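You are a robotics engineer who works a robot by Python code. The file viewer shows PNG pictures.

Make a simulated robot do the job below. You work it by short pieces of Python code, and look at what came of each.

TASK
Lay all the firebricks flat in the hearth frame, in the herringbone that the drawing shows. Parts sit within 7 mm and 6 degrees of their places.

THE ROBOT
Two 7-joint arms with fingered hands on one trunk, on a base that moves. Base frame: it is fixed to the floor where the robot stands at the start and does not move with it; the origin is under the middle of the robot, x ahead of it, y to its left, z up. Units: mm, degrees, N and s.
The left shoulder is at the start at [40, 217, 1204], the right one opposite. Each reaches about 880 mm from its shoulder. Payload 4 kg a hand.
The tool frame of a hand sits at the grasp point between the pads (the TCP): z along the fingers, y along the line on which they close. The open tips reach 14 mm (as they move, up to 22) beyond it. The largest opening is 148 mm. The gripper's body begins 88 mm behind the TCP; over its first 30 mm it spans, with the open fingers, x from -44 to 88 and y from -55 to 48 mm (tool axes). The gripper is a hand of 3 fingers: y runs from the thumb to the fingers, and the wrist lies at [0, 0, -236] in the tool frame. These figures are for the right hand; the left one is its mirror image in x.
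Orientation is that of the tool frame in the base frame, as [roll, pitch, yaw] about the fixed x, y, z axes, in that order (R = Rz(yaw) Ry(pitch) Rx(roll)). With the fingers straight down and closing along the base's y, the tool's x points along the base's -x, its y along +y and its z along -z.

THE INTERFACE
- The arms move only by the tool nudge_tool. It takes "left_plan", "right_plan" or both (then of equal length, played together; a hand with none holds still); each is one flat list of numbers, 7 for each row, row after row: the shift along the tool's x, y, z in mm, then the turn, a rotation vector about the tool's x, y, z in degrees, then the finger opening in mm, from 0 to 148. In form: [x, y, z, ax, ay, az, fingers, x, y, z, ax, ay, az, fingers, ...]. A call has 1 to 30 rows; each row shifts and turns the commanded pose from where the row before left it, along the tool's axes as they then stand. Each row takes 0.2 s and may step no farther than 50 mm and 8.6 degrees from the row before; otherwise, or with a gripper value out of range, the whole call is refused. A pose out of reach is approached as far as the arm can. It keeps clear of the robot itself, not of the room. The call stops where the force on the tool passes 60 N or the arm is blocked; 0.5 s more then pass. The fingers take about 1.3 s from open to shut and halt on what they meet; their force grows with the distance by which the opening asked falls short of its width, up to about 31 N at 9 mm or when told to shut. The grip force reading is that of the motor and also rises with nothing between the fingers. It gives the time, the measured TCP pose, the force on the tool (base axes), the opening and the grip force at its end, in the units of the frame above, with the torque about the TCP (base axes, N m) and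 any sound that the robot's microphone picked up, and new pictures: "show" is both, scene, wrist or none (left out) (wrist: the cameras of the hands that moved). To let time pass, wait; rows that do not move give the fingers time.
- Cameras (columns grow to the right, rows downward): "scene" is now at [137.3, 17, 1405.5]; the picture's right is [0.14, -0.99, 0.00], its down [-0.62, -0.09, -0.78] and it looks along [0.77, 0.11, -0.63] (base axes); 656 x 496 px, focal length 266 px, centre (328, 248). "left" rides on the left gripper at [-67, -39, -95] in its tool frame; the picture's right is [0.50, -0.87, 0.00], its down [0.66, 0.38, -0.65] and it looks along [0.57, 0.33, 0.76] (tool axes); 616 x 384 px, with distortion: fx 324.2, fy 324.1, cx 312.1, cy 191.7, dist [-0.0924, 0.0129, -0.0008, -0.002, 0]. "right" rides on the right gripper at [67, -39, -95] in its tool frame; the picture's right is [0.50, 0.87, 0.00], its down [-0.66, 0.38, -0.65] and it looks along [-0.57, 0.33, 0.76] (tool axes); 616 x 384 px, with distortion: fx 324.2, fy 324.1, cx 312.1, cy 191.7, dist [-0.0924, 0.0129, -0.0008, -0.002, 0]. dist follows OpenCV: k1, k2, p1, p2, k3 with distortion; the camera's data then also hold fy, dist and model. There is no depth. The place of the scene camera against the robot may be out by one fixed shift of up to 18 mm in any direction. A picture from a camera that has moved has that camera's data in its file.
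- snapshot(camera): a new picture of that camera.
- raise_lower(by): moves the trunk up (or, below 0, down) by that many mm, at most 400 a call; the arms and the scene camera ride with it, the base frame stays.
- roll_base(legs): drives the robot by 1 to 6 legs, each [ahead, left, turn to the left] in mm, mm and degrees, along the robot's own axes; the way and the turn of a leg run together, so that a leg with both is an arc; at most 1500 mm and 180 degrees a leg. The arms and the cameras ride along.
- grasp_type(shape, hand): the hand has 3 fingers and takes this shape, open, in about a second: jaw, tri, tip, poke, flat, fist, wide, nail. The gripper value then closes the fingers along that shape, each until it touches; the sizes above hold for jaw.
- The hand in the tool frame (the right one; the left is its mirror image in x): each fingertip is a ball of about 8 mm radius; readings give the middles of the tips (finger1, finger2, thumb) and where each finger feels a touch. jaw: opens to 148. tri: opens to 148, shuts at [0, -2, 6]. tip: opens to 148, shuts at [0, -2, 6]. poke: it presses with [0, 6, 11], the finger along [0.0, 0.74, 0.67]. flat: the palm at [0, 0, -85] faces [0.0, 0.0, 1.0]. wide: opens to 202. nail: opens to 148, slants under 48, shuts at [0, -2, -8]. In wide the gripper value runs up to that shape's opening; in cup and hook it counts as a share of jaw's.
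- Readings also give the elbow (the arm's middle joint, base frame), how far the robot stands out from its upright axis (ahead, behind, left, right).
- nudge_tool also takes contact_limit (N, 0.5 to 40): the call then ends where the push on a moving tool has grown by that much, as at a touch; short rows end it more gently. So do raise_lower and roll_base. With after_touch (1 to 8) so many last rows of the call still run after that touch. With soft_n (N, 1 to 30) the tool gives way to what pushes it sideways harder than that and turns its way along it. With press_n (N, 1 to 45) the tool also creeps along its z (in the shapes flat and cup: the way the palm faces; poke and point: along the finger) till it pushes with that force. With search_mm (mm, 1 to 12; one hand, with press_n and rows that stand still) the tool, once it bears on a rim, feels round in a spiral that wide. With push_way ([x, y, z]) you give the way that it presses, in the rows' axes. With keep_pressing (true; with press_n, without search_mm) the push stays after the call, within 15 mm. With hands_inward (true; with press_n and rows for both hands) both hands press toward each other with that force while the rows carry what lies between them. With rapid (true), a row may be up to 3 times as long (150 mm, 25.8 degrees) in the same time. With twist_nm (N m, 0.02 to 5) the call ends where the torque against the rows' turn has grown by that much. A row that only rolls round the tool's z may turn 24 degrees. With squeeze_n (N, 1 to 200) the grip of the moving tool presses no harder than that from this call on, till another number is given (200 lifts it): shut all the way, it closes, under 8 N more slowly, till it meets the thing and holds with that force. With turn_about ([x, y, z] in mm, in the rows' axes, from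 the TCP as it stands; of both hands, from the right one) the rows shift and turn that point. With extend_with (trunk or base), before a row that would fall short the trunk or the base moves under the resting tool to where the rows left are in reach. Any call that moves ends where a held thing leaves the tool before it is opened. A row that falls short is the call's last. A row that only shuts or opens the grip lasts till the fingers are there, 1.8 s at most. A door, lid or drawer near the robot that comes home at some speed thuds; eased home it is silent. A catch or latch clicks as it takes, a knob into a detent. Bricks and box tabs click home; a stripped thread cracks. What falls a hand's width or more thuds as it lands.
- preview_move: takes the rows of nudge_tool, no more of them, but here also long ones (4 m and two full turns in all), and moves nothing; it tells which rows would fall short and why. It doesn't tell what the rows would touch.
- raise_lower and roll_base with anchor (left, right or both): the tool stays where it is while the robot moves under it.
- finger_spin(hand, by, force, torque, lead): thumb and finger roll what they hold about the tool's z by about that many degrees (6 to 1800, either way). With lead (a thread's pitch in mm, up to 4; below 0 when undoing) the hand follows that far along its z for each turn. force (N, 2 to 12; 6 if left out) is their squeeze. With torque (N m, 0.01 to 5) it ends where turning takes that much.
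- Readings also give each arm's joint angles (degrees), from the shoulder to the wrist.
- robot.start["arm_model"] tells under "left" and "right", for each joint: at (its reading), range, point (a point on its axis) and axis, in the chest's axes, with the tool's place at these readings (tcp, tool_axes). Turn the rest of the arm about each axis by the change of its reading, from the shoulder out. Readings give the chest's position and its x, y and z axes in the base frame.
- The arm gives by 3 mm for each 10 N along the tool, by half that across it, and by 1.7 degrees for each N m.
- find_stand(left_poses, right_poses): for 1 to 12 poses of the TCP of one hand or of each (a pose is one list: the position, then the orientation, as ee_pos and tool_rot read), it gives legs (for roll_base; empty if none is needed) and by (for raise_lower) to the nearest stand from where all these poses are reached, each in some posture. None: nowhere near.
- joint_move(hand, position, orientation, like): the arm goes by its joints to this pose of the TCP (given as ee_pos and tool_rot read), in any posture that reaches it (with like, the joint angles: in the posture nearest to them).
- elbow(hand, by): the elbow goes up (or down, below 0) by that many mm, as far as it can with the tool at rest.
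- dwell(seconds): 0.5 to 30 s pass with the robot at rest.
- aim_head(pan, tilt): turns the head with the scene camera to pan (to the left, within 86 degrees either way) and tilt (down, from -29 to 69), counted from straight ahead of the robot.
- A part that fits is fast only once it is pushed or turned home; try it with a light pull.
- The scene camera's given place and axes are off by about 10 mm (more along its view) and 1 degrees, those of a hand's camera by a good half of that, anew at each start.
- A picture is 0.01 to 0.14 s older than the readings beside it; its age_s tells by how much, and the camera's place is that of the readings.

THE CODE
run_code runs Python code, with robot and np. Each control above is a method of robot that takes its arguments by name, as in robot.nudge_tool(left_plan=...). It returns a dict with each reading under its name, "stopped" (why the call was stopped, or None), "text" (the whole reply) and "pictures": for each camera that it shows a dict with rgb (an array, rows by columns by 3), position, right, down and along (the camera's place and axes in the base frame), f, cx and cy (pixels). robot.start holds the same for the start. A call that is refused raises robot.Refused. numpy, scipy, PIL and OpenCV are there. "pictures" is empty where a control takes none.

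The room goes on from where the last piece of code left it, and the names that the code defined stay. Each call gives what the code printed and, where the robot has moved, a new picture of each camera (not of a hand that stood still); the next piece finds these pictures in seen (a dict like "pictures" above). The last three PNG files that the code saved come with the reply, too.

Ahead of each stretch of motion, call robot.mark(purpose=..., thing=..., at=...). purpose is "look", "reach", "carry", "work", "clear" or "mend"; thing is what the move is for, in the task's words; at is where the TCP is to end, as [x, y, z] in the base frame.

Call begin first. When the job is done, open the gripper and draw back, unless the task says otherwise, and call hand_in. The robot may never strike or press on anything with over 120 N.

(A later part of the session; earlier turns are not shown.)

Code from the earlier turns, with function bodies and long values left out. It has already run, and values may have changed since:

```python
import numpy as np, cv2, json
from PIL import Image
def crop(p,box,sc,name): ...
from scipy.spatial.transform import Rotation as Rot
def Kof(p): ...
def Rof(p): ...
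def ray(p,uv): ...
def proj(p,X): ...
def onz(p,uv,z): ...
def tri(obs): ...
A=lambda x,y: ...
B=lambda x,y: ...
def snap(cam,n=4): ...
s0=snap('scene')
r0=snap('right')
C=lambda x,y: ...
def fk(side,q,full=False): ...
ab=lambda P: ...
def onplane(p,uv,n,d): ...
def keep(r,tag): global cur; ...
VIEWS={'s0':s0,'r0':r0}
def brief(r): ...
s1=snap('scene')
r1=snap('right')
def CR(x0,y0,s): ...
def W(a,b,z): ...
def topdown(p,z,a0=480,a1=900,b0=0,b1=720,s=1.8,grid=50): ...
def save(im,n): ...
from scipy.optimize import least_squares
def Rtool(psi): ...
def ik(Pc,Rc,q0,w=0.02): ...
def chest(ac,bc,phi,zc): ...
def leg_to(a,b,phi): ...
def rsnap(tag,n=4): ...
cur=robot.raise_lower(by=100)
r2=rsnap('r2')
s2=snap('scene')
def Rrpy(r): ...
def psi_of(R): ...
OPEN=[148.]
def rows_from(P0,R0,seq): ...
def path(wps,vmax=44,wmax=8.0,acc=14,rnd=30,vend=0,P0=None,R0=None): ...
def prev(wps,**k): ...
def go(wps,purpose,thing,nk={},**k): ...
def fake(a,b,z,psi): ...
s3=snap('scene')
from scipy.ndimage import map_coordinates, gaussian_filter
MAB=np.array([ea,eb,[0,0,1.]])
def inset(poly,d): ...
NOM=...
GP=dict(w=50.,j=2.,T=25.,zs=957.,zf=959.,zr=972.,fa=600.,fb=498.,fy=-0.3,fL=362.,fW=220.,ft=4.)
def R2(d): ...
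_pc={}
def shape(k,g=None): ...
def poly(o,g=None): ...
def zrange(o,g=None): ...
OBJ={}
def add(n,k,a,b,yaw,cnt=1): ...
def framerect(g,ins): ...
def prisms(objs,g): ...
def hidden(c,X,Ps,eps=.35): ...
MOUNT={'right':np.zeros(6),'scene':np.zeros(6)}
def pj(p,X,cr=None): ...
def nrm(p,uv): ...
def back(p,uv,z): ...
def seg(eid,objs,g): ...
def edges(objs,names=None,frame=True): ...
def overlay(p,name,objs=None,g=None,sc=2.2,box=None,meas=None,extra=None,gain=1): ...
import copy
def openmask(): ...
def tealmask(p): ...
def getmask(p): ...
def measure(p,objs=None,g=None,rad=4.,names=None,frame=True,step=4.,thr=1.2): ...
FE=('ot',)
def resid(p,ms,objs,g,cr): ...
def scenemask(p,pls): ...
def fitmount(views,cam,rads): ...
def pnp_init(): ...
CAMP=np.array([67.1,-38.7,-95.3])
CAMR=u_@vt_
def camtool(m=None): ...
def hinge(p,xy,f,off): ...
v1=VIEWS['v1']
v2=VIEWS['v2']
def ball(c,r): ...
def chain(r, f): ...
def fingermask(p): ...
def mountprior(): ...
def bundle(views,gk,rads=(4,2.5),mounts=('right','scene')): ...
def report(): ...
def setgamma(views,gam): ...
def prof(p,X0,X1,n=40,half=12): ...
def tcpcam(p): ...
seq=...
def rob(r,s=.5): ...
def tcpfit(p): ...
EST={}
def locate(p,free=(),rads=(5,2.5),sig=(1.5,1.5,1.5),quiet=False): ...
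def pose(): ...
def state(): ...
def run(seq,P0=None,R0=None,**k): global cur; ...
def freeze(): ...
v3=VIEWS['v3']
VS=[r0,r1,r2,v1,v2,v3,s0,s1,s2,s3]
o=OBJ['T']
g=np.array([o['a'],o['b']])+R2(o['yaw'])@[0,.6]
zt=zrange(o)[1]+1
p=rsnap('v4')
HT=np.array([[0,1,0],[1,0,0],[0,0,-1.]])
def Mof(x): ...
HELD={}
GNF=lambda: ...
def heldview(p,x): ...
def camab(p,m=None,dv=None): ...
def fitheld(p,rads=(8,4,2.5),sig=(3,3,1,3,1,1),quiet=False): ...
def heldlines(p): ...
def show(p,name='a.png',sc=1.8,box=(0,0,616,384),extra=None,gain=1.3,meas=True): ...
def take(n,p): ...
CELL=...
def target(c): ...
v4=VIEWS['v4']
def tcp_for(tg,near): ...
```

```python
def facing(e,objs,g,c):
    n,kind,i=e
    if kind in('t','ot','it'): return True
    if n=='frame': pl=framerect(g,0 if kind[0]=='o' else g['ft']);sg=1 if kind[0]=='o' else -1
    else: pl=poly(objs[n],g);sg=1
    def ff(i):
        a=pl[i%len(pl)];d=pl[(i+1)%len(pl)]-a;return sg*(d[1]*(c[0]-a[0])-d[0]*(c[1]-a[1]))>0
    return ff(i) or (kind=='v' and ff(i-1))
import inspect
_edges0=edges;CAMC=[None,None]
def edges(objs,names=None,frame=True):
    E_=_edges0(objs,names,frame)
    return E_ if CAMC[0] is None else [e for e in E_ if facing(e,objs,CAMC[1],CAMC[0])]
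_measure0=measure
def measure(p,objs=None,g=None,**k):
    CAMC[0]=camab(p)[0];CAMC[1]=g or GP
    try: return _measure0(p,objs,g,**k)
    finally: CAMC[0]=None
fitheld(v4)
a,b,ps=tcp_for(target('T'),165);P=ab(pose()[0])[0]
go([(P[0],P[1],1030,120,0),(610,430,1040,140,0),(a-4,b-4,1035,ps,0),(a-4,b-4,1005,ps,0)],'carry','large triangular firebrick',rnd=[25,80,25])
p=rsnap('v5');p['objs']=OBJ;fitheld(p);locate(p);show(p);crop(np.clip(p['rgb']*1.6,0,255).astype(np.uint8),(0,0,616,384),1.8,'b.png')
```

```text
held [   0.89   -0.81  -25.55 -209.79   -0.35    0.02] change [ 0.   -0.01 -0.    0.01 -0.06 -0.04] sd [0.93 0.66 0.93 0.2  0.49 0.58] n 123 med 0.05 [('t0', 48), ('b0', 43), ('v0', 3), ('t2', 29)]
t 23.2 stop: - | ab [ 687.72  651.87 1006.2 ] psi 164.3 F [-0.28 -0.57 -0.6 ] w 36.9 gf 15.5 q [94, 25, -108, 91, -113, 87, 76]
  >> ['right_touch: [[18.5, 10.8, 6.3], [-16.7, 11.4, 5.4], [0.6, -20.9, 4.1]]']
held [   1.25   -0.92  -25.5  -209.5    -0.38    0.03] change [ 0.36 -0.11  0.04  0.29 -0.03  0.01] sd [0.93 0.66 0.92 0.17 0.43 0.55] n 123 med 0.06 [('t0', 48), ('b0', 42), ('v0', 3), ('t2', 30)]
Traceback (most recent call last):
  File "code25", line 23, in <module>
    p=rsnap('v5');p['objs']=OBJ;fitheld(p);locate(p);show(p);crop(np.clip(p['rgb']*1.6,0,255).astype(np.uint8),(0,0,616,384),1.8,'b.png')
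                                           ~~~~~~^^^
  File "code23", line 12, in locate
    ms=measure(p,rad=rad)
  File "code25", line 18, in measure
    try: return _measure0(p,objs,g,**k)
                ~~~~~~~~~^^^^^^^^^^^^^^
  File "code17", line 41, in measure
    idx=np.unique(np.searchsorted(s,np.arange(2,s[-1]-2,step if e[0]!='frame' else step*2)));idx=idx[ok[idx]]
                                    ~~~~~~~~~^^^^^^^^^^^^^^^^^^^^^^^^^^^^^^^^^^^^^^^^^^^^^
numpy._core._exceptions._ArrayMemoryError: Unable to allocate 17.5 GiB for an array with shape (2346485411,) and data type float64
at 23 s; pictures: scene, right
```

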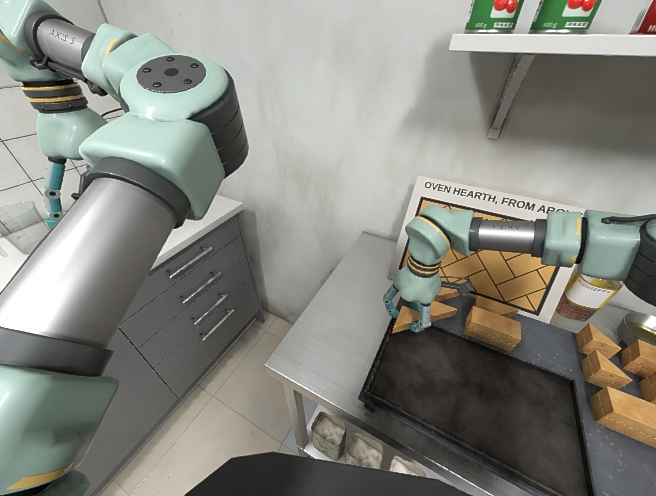

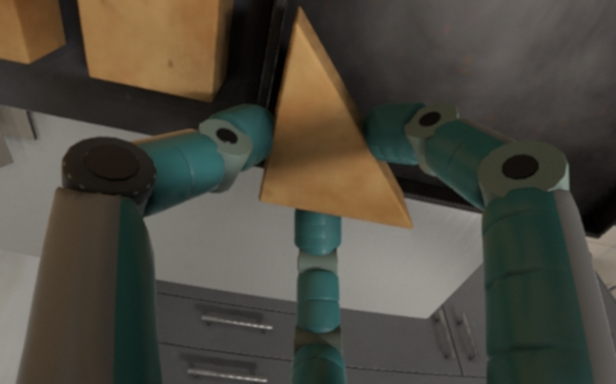

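```python
from scipy.spatial import cKDTree
def measure(p,objs=None,g=None,rad=4.,names=None,frame=True,step=4.,thr=.8):
    objs=objs if objs is not None else p.get('objs',OBJ);g=g or GP;cr=camab(p);Ps=prisms(objs,g);M=getmask(p);h,w=M.shape
    if '_I' not in p: setgamma([p],2.2)
    cand=[]
    for e in _edges0(objs,None,g['fa']<5e3):
        a,b=map(np.array,seg(e,objs,g))
        if max((a-cr[0])@cr[1][2],(b-cr[0])@cr[1][2])<20 or not facing(e,objs,g,cr[0]): continue
        t=np.linspace(0,1,max(8,int(np.linalg.norm(b-a)*2.5)));X=a+(b-a)*t[:,None];Y=(X-cr[0])@cr[1].T
        uv=pj(p,X,cr);ok=(Y[:,2]>20)&(np.hypot(Y[:,0],Y[:,1])<1.7*Y[:,2])&(uv[:,0]>0)&(uv[:,0]<w-1)&(uv[:,1]>0)&(uv[:,1]<h-1)
        if ok.sum()<4: continue
        uv=uv[ok];ok=~hidden(cr[0],X[ok],Ps)
        if ok.sum()>1: cand.append((e,uv,ok))
    if not cand: return []
    allp=np.concatenate([uv[ok] for e,uv,ok in cand]);alli=np.concatenate([np.full(ok.sum(),i) for i,(e,uv,ok) in enumerate(cand)]);tree=cKDTree(allp)
    out=[];ss=np.arange(-rad-1.5,rad+1.51,.25);sep=p.get('sep',3.5 if 'dist' in p else 2.2)
    for i,(e,uv,ok) in enumerate(cand):
        fr=e[0]=='frame'
        if fr:
            if not frame or e[1] not in FE: continue
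        elif names is not None and e[0] not in names: continue
        s=np.r_[0,np.cumsum(np.linalg.norm(np.diff(uv,axis=0),axis=1))];tg=np.gradient(uv,axis=0);tg/=np.linalg.norm(tg,axis=1)[:,None]+1e-9
        idx=np.unique(np.searchsorted(s,np.arange(2,s[-1]-2,step*(2 if fr else 1))));idx=idx[ok[idx]]
        pts=[];wt=[]
        for k in idx:
            nb=alli[tree.query_ball_point(uv[k],sep)];oth=set(nb)-{i};wf=1
            if oth:
                # a face seen nearly edge-on: keep the edge at half weight
                if not fr and all(cand[x][0][0]==e[0] and cand[x][0][2]==e[2] and cand[x][0][1] in 'tb' for x in oth) and e[1] in 'tb': wf=.35
                else: continue
            n_=np.array([-tg[k,1],tg[k,0]]);L=uv[k]+ss[:,None,None]*n_+np.array([-1.5,0,1.5])[None,:,None]*tg[k]
            if L[...,0].min()<1 or L[...,1].min()<1 or L[...,0].max()>w-2 or L[...,1].max()>h-2: continue
            if M[np.round(L[...,1]).astype(int),np.round(L[...,0]).astype(int)].any(): continue
            pr=np.array([map_coordinates(I,[L[...,1],L[...,0]],order=1).mean(1) for I in p['_I']]).T
            pr=gaussian_filter(pr,(2,0),mode='nearest');gr=np.linalg.norm(np.gradient(pr,.25,axis=0),axis=1)/1.732
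            loc=[j for j in range(5,len(ss)-5) if gr[j]>=gr[j-1] and gr[j]>gr[j+1] and gr[j]>(thr*.3 if fr else thr)]
            if not loc: continue
            j=max(loc,key=lambda j:gr[j]*np.exp(-(ss[j]/rad)**2))
            d=ss[j]+.25*.5*(gr[j-1]-gr[j+1])/(gr[j-1]-2*gr[j]+gr[j+1])
            pts.append(uv[k]+d*n_);wt.append(wf*min(1,gr[j]/(1 if fr else 4)))
        if len(pts)>=2: out.append(dict(e=e,uv=np.array(pts),n=np.c_[nrm(p,pts),np.ones(len(pts))],w=np.array(wt)))
    return out
edges=_edges0
p=VIEWS['v5'];fitheld(p);locate(p);show(p);crop(np.clip(p['rgb']*2.5,0,255).astype(np.uint8),(180,0,616,260),3,'b.png')
```

```text
held [   1.24   -0.9   -25.51 -209.43   -0.53   -0.26] change [-0.01  0.02 -0.01  0.07 -0.15 -0.29] sd [0.3  0.25 0.39 0.16 0.37 0.46] n 176 med 0.12 [('t0', 48), ('b0', 43), ('v0', 3), ('t1', 26), ('b1', 27), ('t2', 29)]
locate n 124 med 0.41 dv [-0.   -0.    0.02  0.53  0.32 -0.61] TCP [ 688.24  652.61 1004.71] psi 164.38 tilt [ 0.47 -0.28]
at 23 s; pictures: a.png, b.png
```

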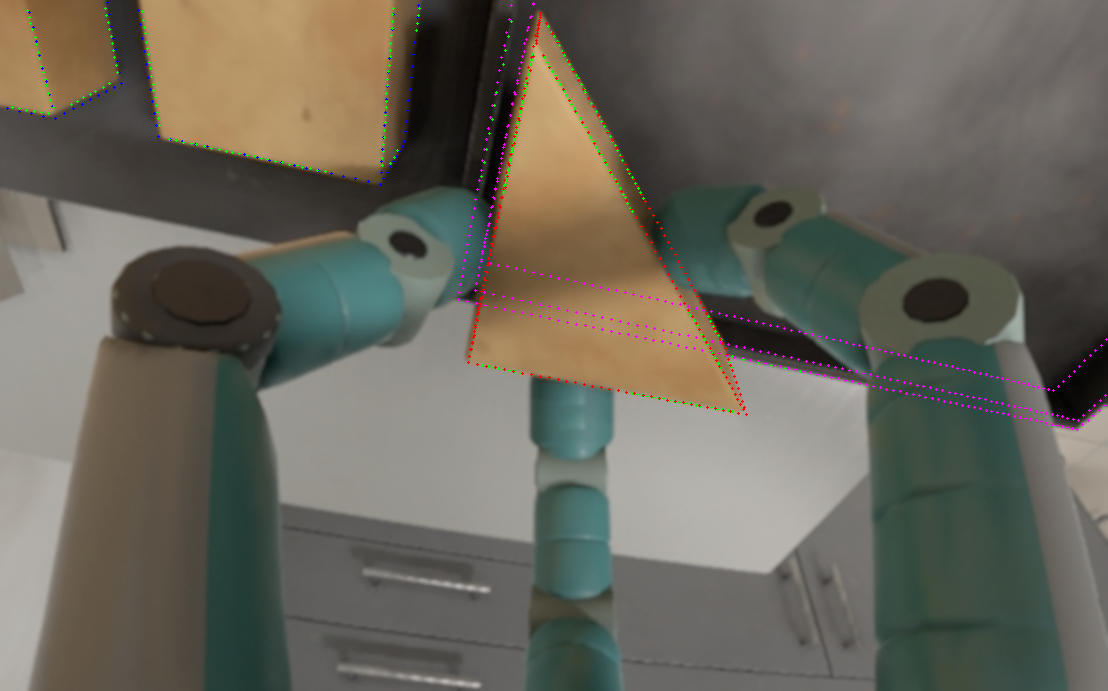

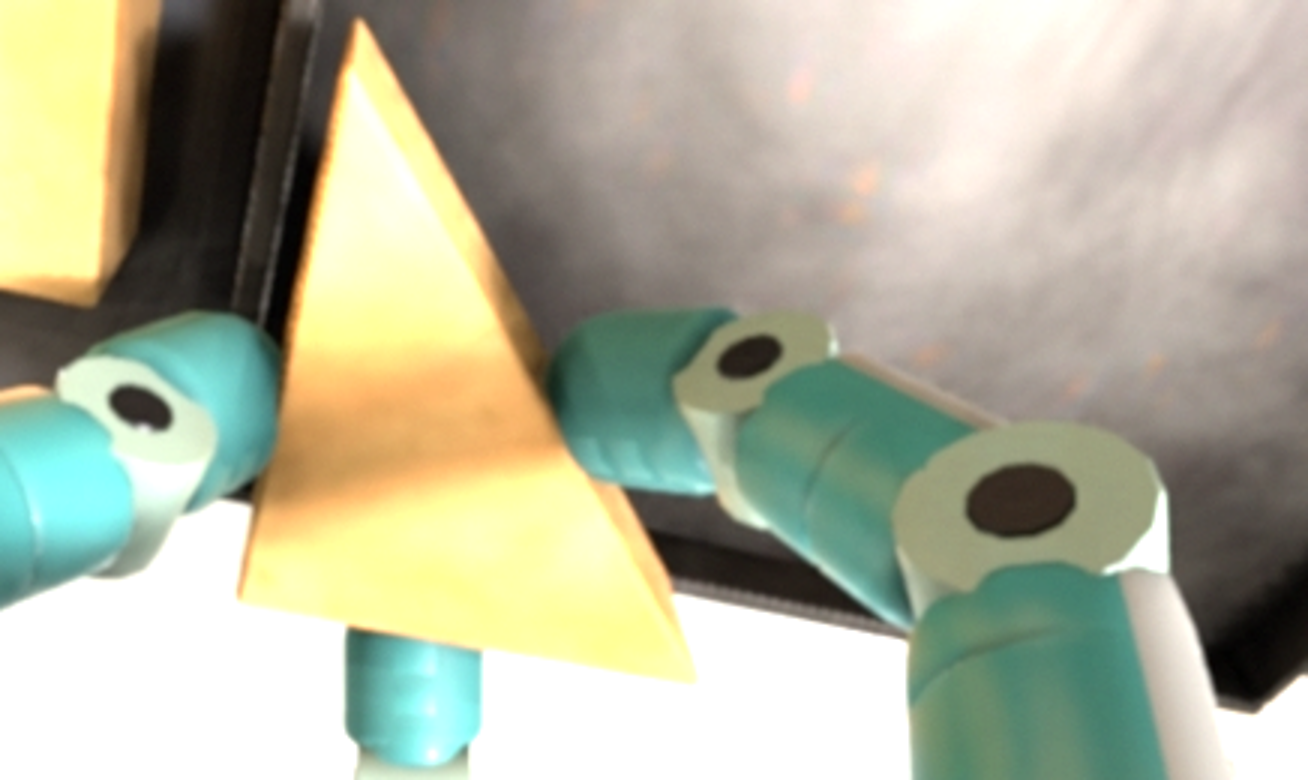

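```python
import matplotlib; matplotlib.use('Agg'); import matplotlib.pyplot as plt
def rimprof(p,side,z,off=np.arange(-14,10,.1)):
    O=framerect(GP,0);a=O[side];b=O[(side+1)%4];d=(b-a)/np.linalg.norm(b-a);n=np.array([d[1],-d[0]])
    S_=a+d*np.arange(12,np.linalg.norm(b-a)-12,2.)[:,None];cr=camab(p);M=getmask(p);h,w=M.shape;Ps=[q for q in prisms(p['objs'],GP) if not q[0].startswith('rim')]
    out=[];ds=[]
    for s in S_:
        X=np.c_[s+n*off[:,None],np.full(len(off),z)];Y=(X-cr[0])@cr[1].T
        if Y[:,2].min()<20 or (np.hypot(Y[:,0],Y[:,1])>1.5*Y[:,2]).any(): continue
        uv=pj(p,X,cr)
        ok=(uv[:,0]>0)&(uv[:,0]<w-1)&(uv[:,1]>0)&(uv[:,1]<h-1);ok[ok]&=M[np.round(uv[ok,1]).astype(int),np.round(uv[ok,0]).astype(int)]==0;ok&=~hidden(cr[0],X,Ps)
        v=map_coordinates((p['rgb'].mean(2)/128.)**2.2,[uv[:,1],uv[:,0]],order=3);v[~ok]=np.nan
        if ok[(off>-5)&(off<1.5)].all(): out.append(v);ds.append((np.linalg.norm(X[140]-cr[0]),((cr[0][:2]-s)@n)/(cr[0][2]-z)))
    if len(out)<4: return None
    ds=np.array(ds);k=ds[:,0]<ds[:,0].min()*1.3
    return off,128*np.nanmean(np.array(out)[k],0)**(1/2.2),ds[k].mean(0)
def rimplot(tags,name='a.png'):
    import warnings;warnings.simplefilter('ignore')
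    fig,ax=plt.subplots(2,2,figsize=(13,8))
    for side,nm in enumerate(['right','far','left','near']):
        A_=ax.ravel()[side];A_.set_title(nm);A_.grid();A_.set_xticks(range(-14,11,2));A_.set_ylim(0,110)
        for t in tags:
            r=rimprof(VIEWS[t],side,GP['zr'])
            if r: A_.plot(r[0],r[1],label='%s d%.0f slope %.2f'%(t,*r[2]))
        A_.legend(fontsize=8)
    plt.tight_layout();plt.savefig(name,dpi=90);plt.close()
s5=snap('scene');VIEWS['s5']=s5
rimplot(['r1','v1','v2','v3','v4','v5'])
```

```text
Traceback (most recent call last):
  File "code27", line 2, in <module>
    import matplotlib; matplotlib.use('Agg'); import matplotlib.pyplot as plt
    ^^^^^^^^^^^^^^^^^
ModuleNotFoundError: No module named 'matplotlib'
at 23 s; pictures: none, as the robot has not moved
```

```python
import warnings;warnings.simplefilter('ignore')
def rimprof(p,side,z,off=np.arange(-14,10,.1)):
    O=framerect(GP,0);a=O[side];b=O[(side+1)%4];d=(b-a)/np.linalg.norm(b-a);n=np.array([d[1],-d[0]])
    S_=a+d*np.arange(12,np.linalg.norm(b-a)-12,2.)[:,None];cr=camab(p);M=getmask(p);h,w=M.shape;Ps=[q for q in prisms(p['objs'],GP) if not q[0].startswith('rim')]
    out=[];ds=[];I=(p['rgb'].mean(2)/128.)**2.2
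    for s in S_:
        X=np.c_[s+n*off[:,None],np.full(len(off),z)];Y=(X-cr[0])@cr[1].T
        if Y[:,2].min()<20 or (np.hypot(Y[:,0],Y[:,1])>1.5*Y[:,2]).any(): continue
        uv=pj(p,X,cr)
        ok=(uv[:,0]>0)&(uv[:,0]<w-1)&(uv[:,1]>0)&(uv[:,1]<h-1);ok[ok]&=M[np.round(uv[ok,1]).astype(int),np.round(uv[ok,0]).astype(int)]==0
        if not ok[(off>-5)&(off<1.5)].all(): continue
        ok&=~hidden(cr[0],X,Ps)
        v=map_coordinates(I,[uv[:,1],uv[:,0]],order=1);v[~ok]=np.nan
        if ok[(off>-5)&(off<1.5)].all(): out.append(v);ds.append((np.linalg.norm(X[140]-cr[0]),((cr[0][:2]-s)@n)/(cr[0][2]-z)))
    if len(out)<4: return None
    ds=np.array(ds);k=ds[:,0]<ds[:,0].min()*1.3
    return off,128*np.nanmean(np.array(out)[k],0)**(1/2.2),ds[k].mean(0)
COL=[(200,0,0),(0,150,0),(0,0,220),(200,120,0),(160,0,160),(0,150,160),(0,0,0),(120,120,120)]
def rimplot(tags,name='a.png'):
    im=np.full((800,1240,3),255,np.uint8)
    for side,nm in enumerate(['right','far','left','near']):
        x0=10+620*(side%2);y0=385+400*(side//2);cv2.putText(im,nm,(x0+500,y0-360),0,.6,(0,0,0),1)
        for o in range(-14,11,2): cv2.line(im,(x0+(o+14)*25,y0),(x0+(o+14)*25,y0-370),(220,220,220),1);cv2.putText(im,str(o),(x0+(o+14)*25-8,y0+12),0,.4,(0,0,0),1)
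        for i,t in enumerate(tags):
            r=rimprof(VIEWS[t],side,GP['zr'])
            if r:
                k=np.isfinite(r[1]);cv2.polylines(im,[np.c_[x0+(r[0][k]+14)*25,y0-np.minimum(r[1][k],123)*3].astype(np.int32)],False,COL[i],1,cv2.LINE_AA);cv2.putText(im,'%s d%.0f slope %.2f'%(t,*r[2]),(x0,y0-355+14*i),0,.42,COL[i],1)
    save(im,name)
s5=snap('scene');VIEWS['s5']=s5
rimplot(['r1','v1','v2','v3','v4','v5'])
```

```text
scene diff 1.1581498940752337 [array([ 403.6,  567. , 1512. ]), array([ 403.6,  567. , 1512. ])]
at 23 s; pictures: a.png
```

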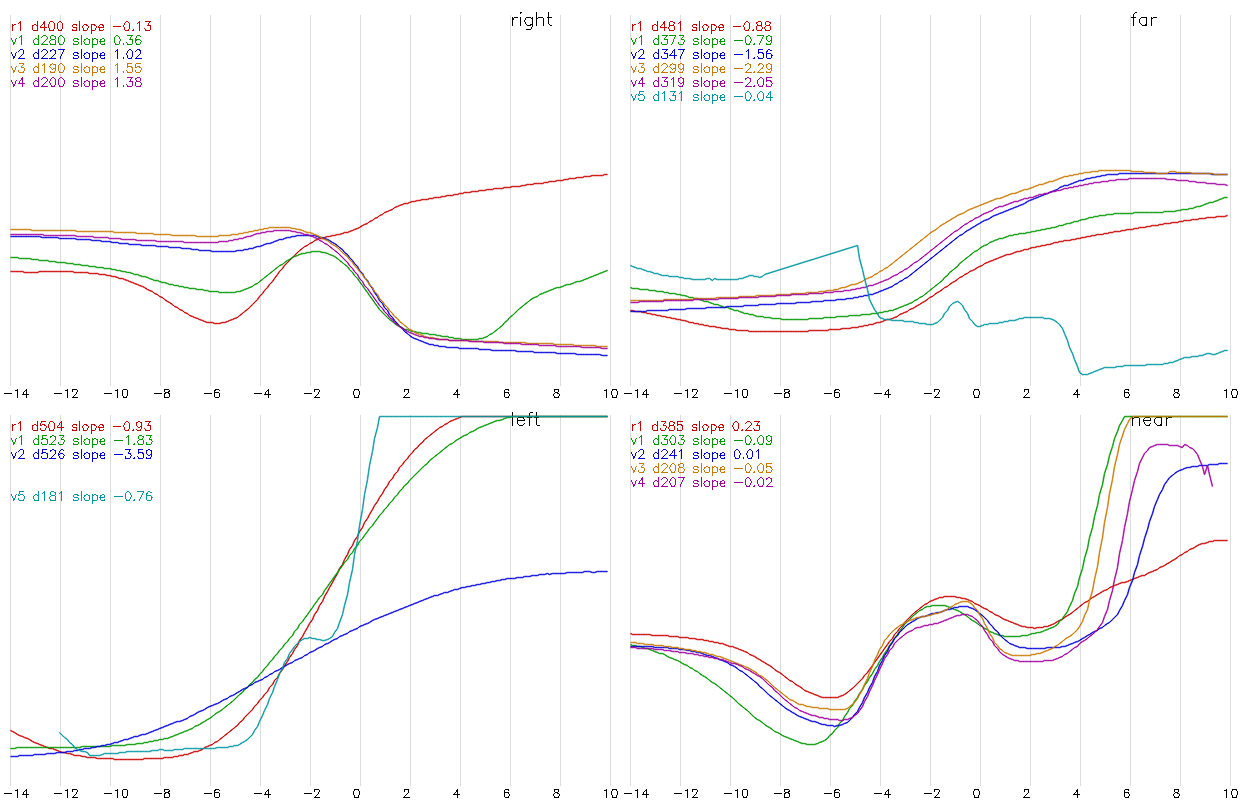

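```python
GP.update(fa=GP['fa']+1.45,fW=221.7,fL=362.7,ft=4.1)
FE=('ot','it')
_facing0=facing
def facing(e,objs,g,c): return _facing0(e,objs,g,c)
def frame_ok(e,g,c):
    if e[1]=='ot' and e[2]==2: return True
    pl=framerect(g,0 if e[1][0]=='o' else g['ft']);a=pl[e[2]];d=pl[(e[2]+1)%4]-a;d/=np.linalg.norm(d);s=(d[1]*(c[0]-a[0])-d[0]*(c[1]-a[1]))/(c[2]-g['zr'])
    return s>-.1 if e[1]=='ot' else s<.1
_measure1=measure
def measure(p,objs=None,g=None,**k):
    ms=_measure1(p,objs,g,**k);c=camab(p)[0]
    return [m for m in ms if m['e'][0]!='frame' or frame_ok(m['e'],g or GP,c)]
def bundle(views,gk,rads=(2.5,),mounts=('right',),piles=None):
    allo=[o for p in views for o in p['objs'].values() if not o.get('laid')]+[o for o in OBJ.values() if not o.get('laid')]
    piles=piles or sorted({o['pile'] for o in allo});rep={n:[o for o in allo if o['pile']==n] for n in piles}
    for rad in rads:
        MS=[measure(p,rad=rad if 'dist' in p else min(rad,3),frame='dist' in p) for p in views]
        x0=np.r_[[GP[k] for k in gk],np.ravel([[rep[n][0][k] for k in ('a','b','yaw')] for n in piles]),np.ravel([MOUNT[m] for m in mounts]),np.ravel([p.get('dv',np.zeros(6)) for p in views])]
        def unpack(x):
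            i=0
            for k in gk: GP[k]=x[i];i+=1
            for n in piles:
                for o in rep[n]: o['a'],o['b'],o['yaw']=x[i:i+3]
                i+=3
            for m in mounts: MOUNT[m]=x[i:i+6].copy();i+=6
            for p in views: p['dv']=x[i:i+6].copy();i+=6
        def f(x):
            unpack(x);r=rob(np.concatenate([resid(p,ms,p['objs'],GP,camab(p)) for p,ms in zip(views,MS)]))
            pr=[MOUNT[m]/(np.array([.5]*3+[3]*3) if m=='right' else np.array([1]*3+[8]*3)) for m in mounts]+[(p['dv']-p.get('d0',0))/np.array([.08]*3+[.6]*3) for p in views]
            return np.r_[r,np.ravel(pr),(x-x0)*.02,mountprior()]
        r=least_squares(f,x0,max_nfev=10,x_scale='jac');unpack(r.x)
        print([(len(x),round(float(np.median(abs(x))),2)) for x in (resid(p,ms,p['objs'],GP,camab(p)) for p,ms in zip(views,MS))])
    for p,ms in zip(views,MS): p['ms']=ms
    return MS
v5=VIEWS['v5']
for p in (r0,r1,r2,v1,v2):
    Pc,Rc=tcpcam(p);p['d0']=np.r_[np.degrees(Rot.from_matrix(MAB@Rrpy(p['rpy'])@Rc.T).as_rotvec()),MAB@p['tcp']-Pc]/2
VS=[r0,r1,r2,v1,v2,v3,v4,v5]
MS=bundle(VS,['w','j','T','zs','zr','fa','fb','fy','fL','fW','ft'],rads=(3,2.5));report();print();print([p['dv']-p['d0'] for p in VS],camtool()[0])
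fitheld(v5);locate(v5);show(v5);rimplot(['r1','v1','v2','v3','v4','v5'],'b.png')
```

```text
[(307, 0.19), (143, 0.18), (50, 0.21), (299, 0.18), (289, 0.12), (220, 0.1), (67, 0.07), (128, 0.13)]
[(308, 0.19), (143, 0.17), (41, 0.18), (300, 0.18), (286, 0.13), (235, 0.09), (64, 0.08), (127, 0.13)]
{'w': 50.12, 'j': 1.96, 'T': 24.66, 'zs': 956.89, 'zf': 959.0, 'zr': 973.9, 'fa': 605.53, 'fb': 498.5, 'fy': -0.06, 'fL': 362.9, 'fW': 221.26, 'ft': 3.97} {'right': array([ 0.03,  0.15,  0.03, -2.49,  2.95,  2.46]), 'scene': array([ 0.28, -0.49, -0.32, -1.05,  3.96, -6.06])}
L0 [530.21  81.92 -90.05]; Ra [598.47  82.13 -90.07]; Wa0 [656.18 115.15 -84.8 ]; Wb0 [677.85 237.78 -90.2 ]; ta0 [750.11  84.51 -90.4 ]; tb0 [750.55 180.   -90.14]; tc0 [750.78 274.96 -89.23]; td0 [822.45 274.12 -88.48]; Wc0 [ 822.05  160.69 -100.41]; Wd0 [761.09 473.34 -89.95]; Rb [757.8  596.95 -89.85]; Rc [828.93 596.26 -91.21]; Rd [828.21 461.28 -89.38]; 
[array([ 0.01,  0.04, -0.01,  0.25,  0.07, -0.15]), array([ 0.02, -0.06,  0.01,  0.34,  0.09,  0.39]), array([ 0.  , -0.  ,  0.01,  0.01,  0.05,  0.03]), array([ 0.01, -0.02, -0.04,  0.13, -0.35,  0.25]), array([-0.01,  0.02,  0.  , -0.27,  0.26, -0.07]), array([-0.04, -0.03,  0.03, -0.17, -0.15, -0.33]), array([-0.02,  0.02,  0.01, -0.22,  0.11, -0.29]), array([ 0.01,  0.02,  0.  , -0.07, -0.09,  0.17])] [ 62.53 -38.94 -95.37]
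held [   0.67    0.26  -24.68 -209.42   -0.75   -0.54] change [-0.57  1.16  0.83  0.01 -0.22 -0.28] sd [0.29 0.25 0.4  0.16 0.37 0.48] n 175 med 0.11 [('t0', 47), ('b0', 42), ('v0', 3), ('t1', 27), ('b1', 27), ('t2', 29)]
locate n 129 med 0.13 dv [ 0.    0.01 -0.   -0.08 -0.06  0.13] TCP [ 687.63  652.24 1005.46] psi 164.36 tilt [ 0.46 -0.28]
at 23 s; pictures: a.png, b.png
```

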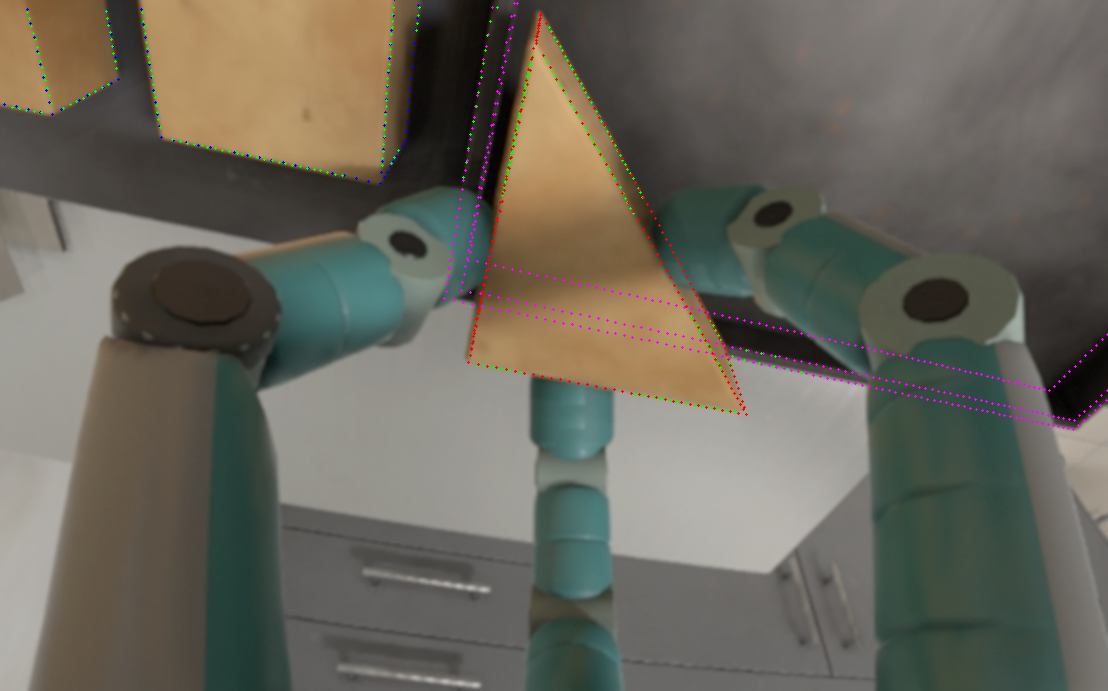

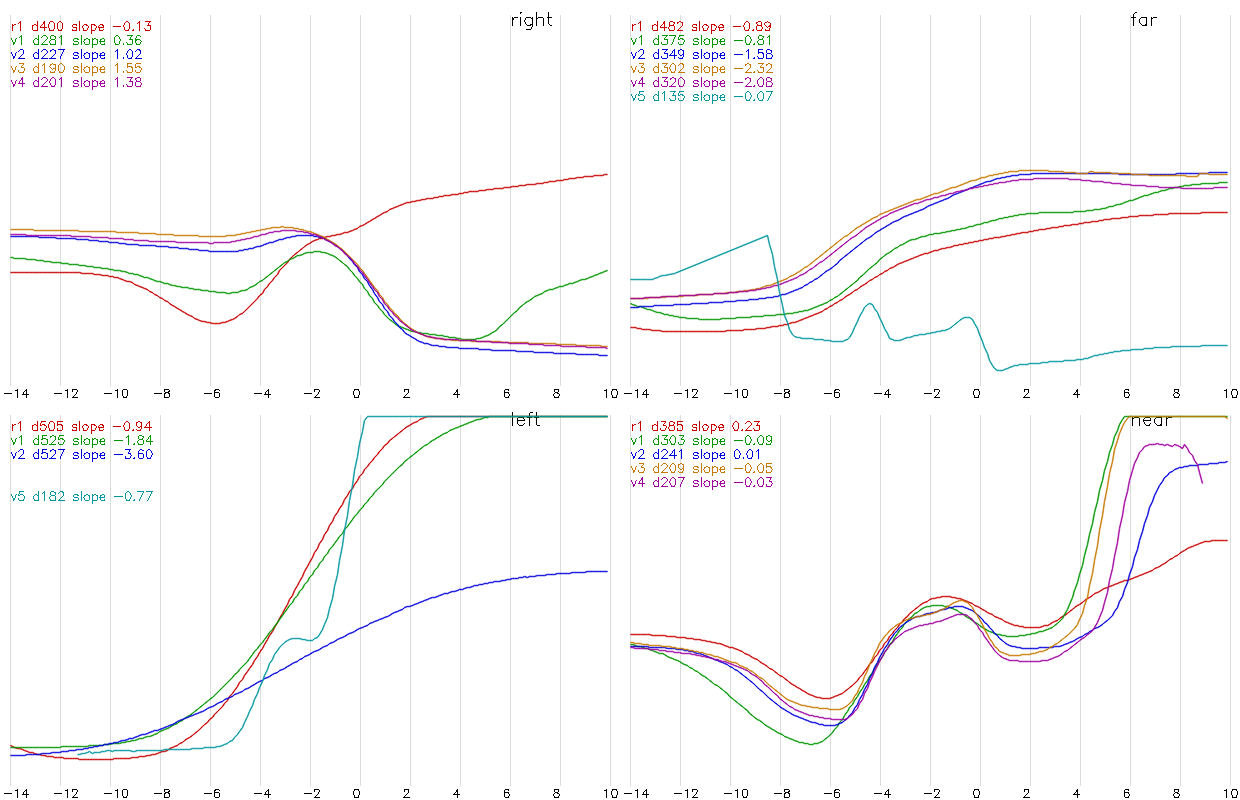

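```python
for k in 'WLRsT': GP['j'+k]=1.5
def shape(k,g=None):
    g=g or GP; key=(k,g['w'],g['j'+k])
    if key not in _pc: _pc[key]=inset(np.array(NOM[k])*g['w'],g['j'+k]/2)
    return _pc[key]
GP['w']=50.
MS=bundle(VS,['jW','jL','jR','js','jT','T','zs','zr','fa','fb','fy','fL','fW','ft'],rads=(2.5,2.5));report();print();print([p['dv']-p['d0'] for p in VS],camtool()[0])
def signed(p):
    # outward offset (mm) of each measured brick edge
    cr=camab(p);out=[]
    for m in p['ms']:
        if m['e'][0]=='frame' or m['e'][1]=='v' or len(m['w'])<6: continue
        a,b=map(np.array,seg(m['e'],p['objs'],GP));d=(b-a)[:2]/np.linalg.norm(b-a);X=back(p,m['uv'],a[2]);out.append('%s.%s%d %+.2f'%(*m['e'],np.median((X[:,:2]-a[:2])@[d[1],-d[0]])))
    return out
for p in (v1,v2,v3,v5): print(p['tag'],signed(p))
fitheld(v4);fitheld(v5);locate(v4);locate(v5)
```

```text
[(304, 0.16), (144, 0.17), (42, 0.19), (304, 0.16), (289, 0.13), (227, 0.08), (65, 0.07), (129, 0.13)]
[(302, 0.16), (143, 0.18), (46, 0.18), (301, 0.16), (285, 0.14), (251, 0.1), (65, 0.08), (128, 0.12)]
{'w': 50.0, 'j': 1.96, 'T': 24.62, 'zs': 956.99, 'zf': 959.0, 'zr': 973.93, 'fa': 605.52, 'fb': 497.91, 'fy': -0.03, 'fL': 362.69, 'fW': 221.63, 'ft': 4.01, 'jW': 1.43, 'jL': 1.39, 'jR': 1.9, 'js': 1.85, 'jT': 1.94} {'right': array([ 0.02,  0.2 ,  0.06, -2.39,  2.63,  2.15]), 'scene': array([ 0.28, -0.49, -0.32, -1.05,  3.96, -6.06])}
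L0 [530.24  81.57 -90.16]; Ra [598.44  81.83 -90.1 ]; Wa0 [656.29 114.66 -84.77]; Wb0 [678.   237.28 -90.16]; ta0 [750.39  84.03 -90.51]; tb0 [750.7  179.39 -90.24]; tc0 [750.93 274.51 -89.05]; td0 [822.72 273.77 -88.46]; Wc0 [ 822.44  160.29 -100.4 ]; Wd0 [761.27 473.06 -89.98]; Rb [757.81 596.49 -89.91]; Rc [828.96 595.82 -91.15]; Rd [828.36 460.89 -89.38]; 
[array([ 0.01,  0.04, -0.01,  0.16,  0.07, -0.03]), array([ 0.03, -0.06,  0.  ,  0.33,  0.11,  0.43]), array([ 0.  , -0.  ,  0.02,  0.  ,  0.09,  0.05]), array([-0.  , -0.02, -0.04,  0.04, -0.38,  0.4 ]), array([-0.01,  0.01,  0.  , -0.23,  0.31, -0.19]), array([-0.05, -0.03,  0.03, -0.07, -0.19, -0.32]), array([-0.02,  0.02,  0.01, -0.14,  0.12, -0.32]), array([ 0.  ,  0.03,  0.  , -0.09, -0.12, -0.01])] [ 62.96 -39.07 -95.39]
v1 ['Wb0.b0 +0.21', 'Wb1.t0 -0.01', 'Wb1.t2 +0.18', 'Wb1.t3 +0.13', 'tb0.b0 +0.02', 'Wd0.b0 +0.16', 'Wd1.t0 +0.09', 'Wd1.t1 -0.61', 'Wd1.t2 +0.71', 'Rc.t1 -0.23', 'Rc.t2 -0.80', 'Rd.t1 +0.07', 'Rd.b1 -1.70', 'Rd.t2 -0.42']
v2 ['Wa0.b0 +0.18', 'Wb0.b0 +0.30', 'Wb1.t0 -0.50', 'T.t0 +0.06', 'T.b0 -0.07', 'T.t1 +0.00', 'T.t2 +0.03', 'Wd0.b1 -1.44', 'Rd.t1 +1.42', 'Rd.b1 -0.91']
v3 ['Wb0.b0 +0.06', 'T.t0 -0.01', 'T.b0 -0.01', 'T.t1 +0.08', 'T.b1 -0.91', 'T.t2 -0.01']
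v5 ['Rb.t0 +0.03', 'Rb.t2 +0.00', 'Rb.t3 -0.00', 'Rc.t0 +0.24', 'Rc.b0 -0.15']
held [  -0.05    0.9   -24.37 -209.7    -0.78   -0.48] change [-0.72  0.64  0.31 -0.28 -0.02  0.06] sd [0.32 0.26 0.41 0.16 0.38 0.48] n 179 med 0.13 [('t0', 48), ('b0', 43), ('v0', 3), ('t1', 28), ('b1', 28), ('t2', 29)]
held [   0.27    0.82  -24.29 -209.43   -0.77   -0.46] change [ 0.32 -0.08  0.08  0.27  0.01  0.02] sd [0.29 0.25 0.39 0.16 0.37 0.47] n 177 med 0.11 [('t0', 47), ('b0', 43), ('v0', 3), ('t1', 27), ('b1', 28), ('t2', 29)]
locate n 73 med 0.09 dv [-0.01  0.01  0.02 -0.11  0.15 -0.35] TCP [531.95 236.91 983.53] psi 120.00 tilt [-0.02 -0.07]
locate n 128 med 0.12 dv [-0.    0.01 -0.   -0.11 -0.1  -0.03] TCP [ 687.59  652.19 1005.29] psi 164.36 tilt [ 0.46 -0.28]
at 23 s; pictures: none, as the robot has not moved
```

```python
SX,SY,OFF=.994,.988,.4
def goal(c):
    t=target(c);u=GP['w']/2**.5;Cn=np.array([GP['fa'],GP['fb']])+R2(GP['fy'])@[3*u,5*u];cen=poly(t).mean(0)
    d=(cen-Cn)*[SY-1,SX-1]+OFF;t['a']+=d[0];t['b']+=d[1];return t
def heldworld(p=None):
    P,R=pose();P=MAB@P;RH=MAB@R@HT;Rm,t=Mof(HELD['x']);Rw=RH@Rm;tw=P+RH@t
    return dict(k=HELD['k'],a=tw[0],b=tw[1],z0=tw[2],yaw=np.degrees(np.arctan2(Rw[1,0],Rw[0,0]))),np.degrees(Rw[:2,2])
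def sepd(A_,B_):
    best=-1e9
    for P_,Q_ in ((A_,B_),(B_,A_)):
        e=np.roll(P_,-1,0)-P_;N=np.c_[e[:,1],-e[:,0]]/np.linalg.norm(e,axis=1)[:,None]
        best=max(best,((Q_@N.T)-(N*P_).sum(1)).min(0).max())
    return best
def gaps(o,skip=None):
    pl=poly(o);out={}
    for n,q in OBJ.items():
        if q.get('laid') and n!=skip:
            d=sepd(pl,poly(q))
            if d<7: out[n]=round(float(d),1)
    L=(pl-[GP['fa'],GP['fb']])@R2(GP['fy']);h=np.array([GP['fW']/2-GP['ft'],GP['fL']/2-GP['ft']])
    for n,d in (('far',h[0]-L[:,0].max()),('near',h[0]+L[:,0].min()),('left',h[1]-L[:,1].max()),('right',h[1]+L[:,1].min())):
        if d<9: out[n]=round(float(d),1)
    return out
def dyaw(a,k): per=180 if k=='W' else 360;return (a+per/2)%per-per/2
def check(c):
    o,tl=heldworld();t=goal(c);print('piece-goal da %.1f db %.1f dyaw %.2f | bottom %.1f over floor | tilt'%(o['a']-t['a'],o['b']-t['b'],dyaw(o['yaw']-t['yaw'],o['k']),o['z0']-GP['zf']),tl,'gaps',gaps(o))
def look(tag,free=(),held=True,img=True,**k):
    p=rsnap(tag);p['objs']=OBJ
    if held and HELD: fitheld(p)
    locate(p,free=free,**k)
    if img: show(p,sc=1.5)
    return p
check('T');print(gaps(goal('T')))
a,b,ps=tcp_for(goal('T'),165)
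robot.mark(purpose='carry',thing='large triangular firebrick',at=list(map(float,W(a,b,988))))
run([(W(a-d,b-d,z),Rtool(ps),0) for d,z in [(2.5,1001),(2.5,996),(1.2,993),(0,991),(0,989),(0,987),(0,985),(0,983)]],contact_limit=2.5)
look('v6');check('T')
```

```text
piece-goal da -4.3 db -3.1 dyaw -0.04 | bottom 22.0 over floor | tilt [-0.22 -0.58] gaps {'far': 5.4, 'left': 4.1}
{'far': 1.0, 'left': 1.0}
t 25.3 stop: stopped in row 8 (right hand): the force on the tool changed by as much as was asked; the  | ab [691.97 654.43 988.7 ] psi 164.4 F [-0.39 -1.01  0.5 ] w 37.4 gf 14.6 q [92, 24, -108, 89, -113, 85, 75]
  >> ['right_touch: [[18.2, 10.4, 6.1], [-16.5, 11.7, 5.9], [1.2, -21.1, 4.6]]']
held [   0.12    1.08  -24.02 -208.75   -1.11   -0.42] change [-0.15  0.26  0.27  0.68 -0.35  0.04] sd [0.28 0.24 0.37 0.15 0.37 0.46] n 178 med 0.08 [('t0', 48), ('b0', 42), ('v0', 3), ('t1', 27), ('b1', 28), ('t2', 30)]
locate n 129 med 0.17 dv [ 0.01  0.04  0.01 -0.51  0.37 -0.41] TCP [691.39 655.3  988.24] psi 164.40 tilt [0.09 0.26]
piece-goal da -0.6 db -0.1 dyaw 0.69 | bottom 5.2 over floor | tilt [ 0.02 -1.44] gaps {'far': 1.1, 'left': 0.8}
at 25 s; pictures: scene, right, a.png
```

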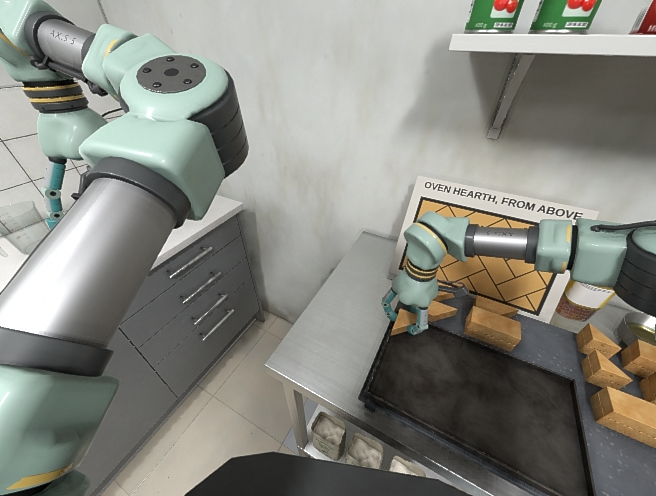

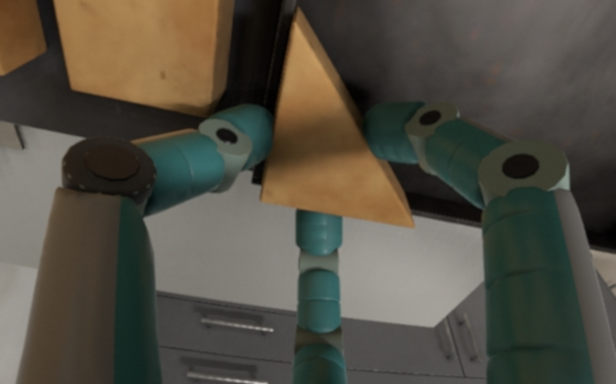

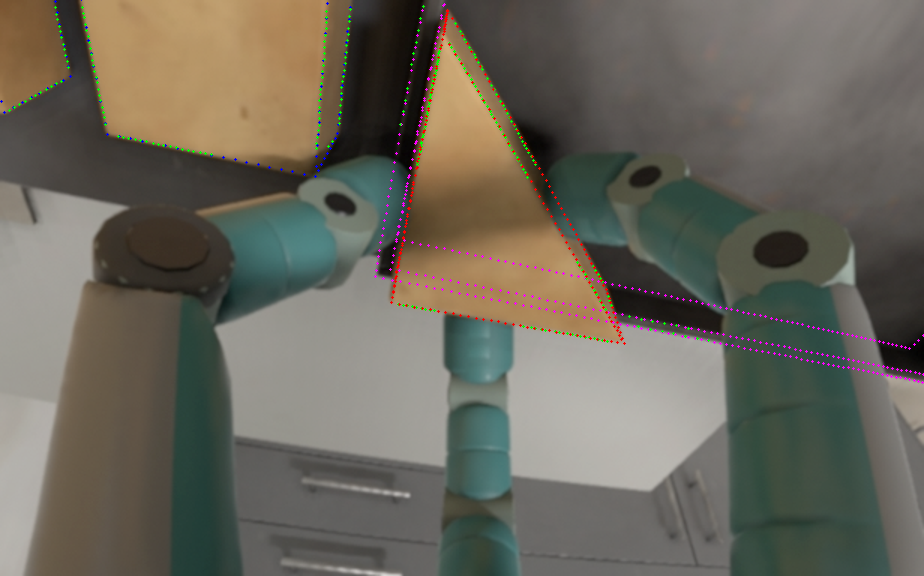

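```python
def release(c,op,thing,wps=None,up=1022):
    o,_=heldworld();freeze();P,R=pose();Q=MAB@P;ps=psi_of(R)
    robot.mark(purpose='clear',thing=thing,at=list(map(float,W(Q[0],Q[1],up))))
    seq=[(P,R,op),(P,R,op)]
    OPEN[0]=op;seq+=path([(Q[0],Q[1],up,ps,op)]+(wps or []),rnd=20)
    run(seq,P,R)
    OBJ[c]=dict(k=o['k'],a=o['a'],b=o['b'],yaw=o['yaw'],laid=True,lv=0,pile=c);HELD.clear()
def laidinfo(names=None):
    for n,o in OBJ.items():
        if o.get('laid') and (names is None or n in names):
            t=target(n);g=goal(n);print(n,'vs nominal %.1f %.1f %.2f'%(o['a']-t['a'],o['b']-t['b'],dyaw(o['yaw']-t['yaw'],o['k'])),'vs goal %.1f %.1f'%(o['a']-g['a'],o['b']-g['b']),gaps(o,n))
release('T',46,'large triangular firebrick')
p=look('v7',free=['T']);laidinfo();print(signed(p))
for off in (10,):
  print('82',hinge(v1,(1247,158),0,off),hinge(v1,(1325,352),0,off),'thumb',hinge(v1,(155,151),2,off),hinge(v1,(93,345),2,off+3))
  print('39',hinge(v2,(1043,226),0,off),hinge(v2,(1247,353),0,off),'thumb',hinge(v2,(386,252),2,off),hinge(v2,(122,345),2,off+3))
  print('37',hinge(v3,(1018,234),0,off),hinge(v3,(1223,355),0,off),'thumb',hinge(v3,(432,270),2,off),hinge(v3,(171,348),2,off+3))
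  print('25',hinge(v4,(945,262),0,off),hinge(v4,(1144,366),0,off),'thumb',hinge(v4,(498,297),2,off),hinge(v4,(245,357),2,off+3))
```

```text
t 27.5 stop: - | ab [ 691.27  652.03 1023.  ] psi 164.4 F [0.98 0.21 0.7 ] w 46.8 gf 0.1 q [95, 25, -108, 90, -111, 89, 73]
locate n 243 med 0.22 dv [ 0.04  0.03 -0.   -0.84  0.89  0.05] TCP [ 691.18  652.88 1023.51] psi 164.42 tilt [-0.4   0.01]
    T [689.67 653.93 -44.82] shift [-1.36 -0.47 -0.48] pts 116
T vs nominal -1.3 0.0 0.21 vs goal -2.0 -0.5 {'far': 2.8, 'left': 1.5}
['Rb.t0 -0.13', 'Rb.b0 +0.05', 'Rb.t2 -0.02', 'Rb.t3 -0.06', 'Rc.t0 +0.19', 'Rc.b0 -0.12', 'Rc.t3 +0.30', 'T.t0 +0.01', 'T.b0 +0.05', 'T.b1 +0.92', 'T.t2 +0.09']
82 [ 77.12 -18.14] [ 66.09 -48.88] thumb [ 78.09 -18.35] [ 65.04 -51.19]
39 [ 54.38 -13.7 ] [ 61.16 -45.7 ] thumb [ 50.94 -17.88] [ 63.4  -50.05]
37 [ 51.38 -13.03] [ 59.46 -44.86] thumb [ 45.26 -17.33] [ 60.34 -48.36]
25 [ 41.92 -11.95] [ 53.28 -42.47] thumb [ 36.66 -16.74] [ 55.14 -46.12]
at 27 s; pictures: scene, right, a.png
```

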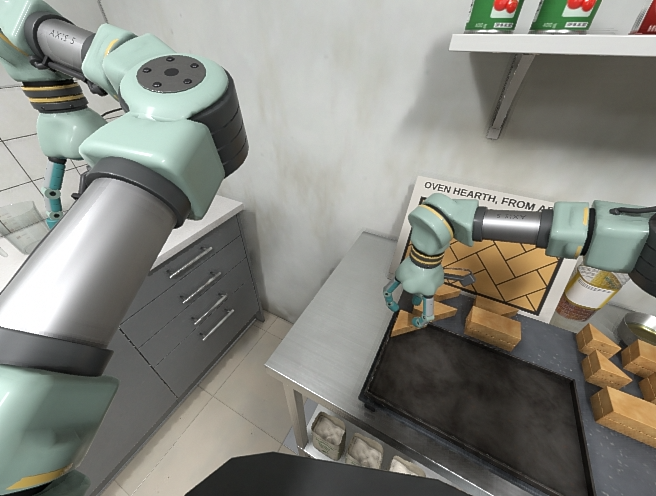

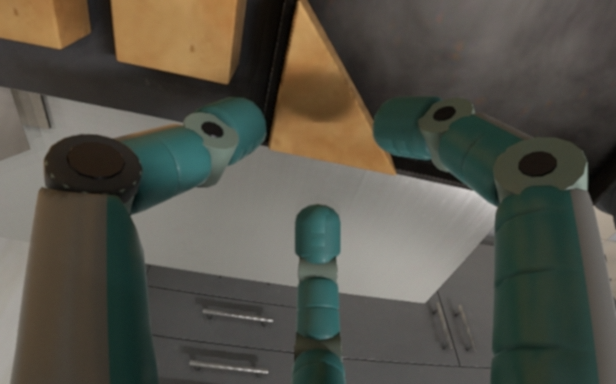

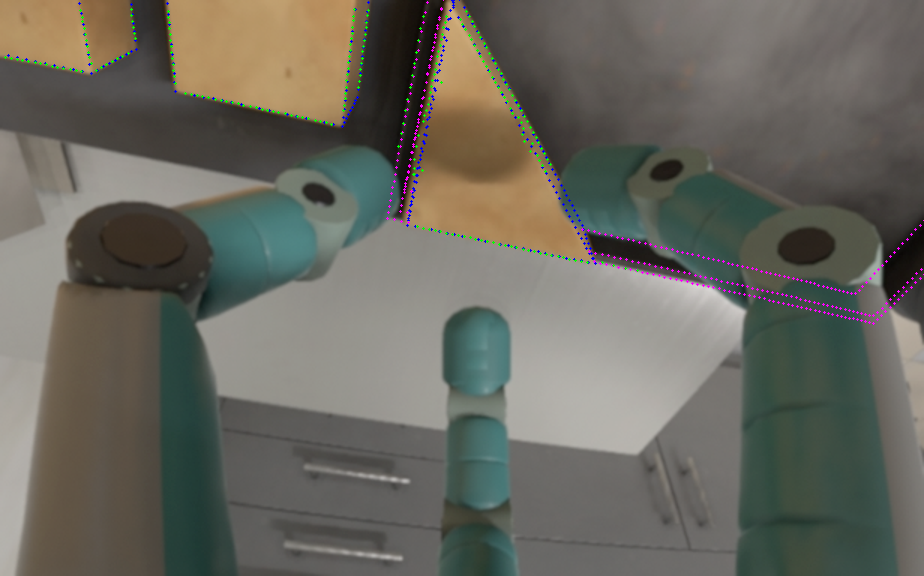

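```python
v7=VIEWS['v7']
for zf in (958,959,960,961):
    GP['zf']=zf;print('zf',zf);locate(v7,free=['T'],rads=(3,2.5),sig=(5,5,5));print(signed(v7))
GP['zf']=960;locate(v7,free=['T'],rads=(3,2.5),sig=(5,5,5),quiet=True)
show(v7,sc=4,box=(200,0,460,200),gain=1.6);crop(np.clip(v7['rgb']*1.8,0,255).astype(np.uint8),(200,0,460,200),4,'b.png')
```

```text
zf 958
locate n 246 med 0.18 dv [ 0.04  0.04  0.   -0.87  0.8   0.25] TCP [ 691.11  652.79 1023.71] psi 164.43 tilt [-0.41  0.01]
    T [690.75 652.73 -44.64] shift [ 1.08 -1.2   0.18] pts 119
['Rb.t0 -0.09', 'Rb.b0 +0.11', 'Rb.t2 -0.00', 'Rb.t3 -0.05', 'Rc.t0 +0.14', 'Rc.b0 -0.14', 'Rc.t3 +0.31', 'T.t0 -0.01', 'T.b0 +0.01', 'T.t1 +0.01', 'T.b1 -0.28']
zf 959
locate n 246 med 0.18 dv [ 0.04  0.04  0.   -0.87  0.8   0.25] TCP [ 691.11  652.79 1023.71] psi 164.43 tilt [-0.41  0.01]
    T [690.77 652.57 -44.66] shift [ 0.02 -0.16 -0.02] pts 119
['Rb.t0 -0.09', 'Rb.b0 +0.11', 'Rb.t2 -0.00', 'Rb.t3 -0.05', 'Rc.t0 +0.14', 'Rc.b0 -0.14', 'Rc.t3 +0.31', 'T.t0 -0.00', 'T.b0 -0.01', 'T.t1 -0.00', 'T.b1 -0.29']
zf 960
locate n 244 med 0.18 dv [ 0.04  0.04  0.   -0.87  0.8   0.25] TCP [ 691.11  652.79 1023.71] psi 164.43 tilt [-0.41  0.01]
    T [690.78 652.41 -44.66] shift [ 0.01 -0.15 -0.  ] pts 117
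['Rb.t0 -0.09', 'Rb.b0 +0.11', 'Rb.t2 -0.00', 'Rb.t3 -0.05', 'Rc.t0 +0.14', 'Rc.b0 -0.14', 'Rc.t3 +0.31', 'T.t0 -0.00', 'T.b0 -0.00', 'T.t1 +0.00', 'T.b1 -0.29']
zf 961
locate n 274 med 0.19 dv [ 0.04  0.03 -0.   -0.86  0.88  0.09] TCP [ 691.15  652.86 1023.54] psi 164.43 tilt [-0.4   0.01]
    T [690.73 652.56 -44.85] shift [-0.05  0.15 -0.18] pts 147
['Rb.t0 -0.12', 'Rb.b0 +0.07', 'Rb.t2 -0.02', 'Rb.t3 -0.06', 'Rc.t0 +0.18', 'Rc.b0 -0.13', 'Rc.t3 +0.31', 'T.t0 +0.02', 'T.b0 +0.04', 'T.t1 +0.22', 'T.b1 -0.08', 'T.t2 +0.08']
at 27 s; pictures: a.png, b.png
```

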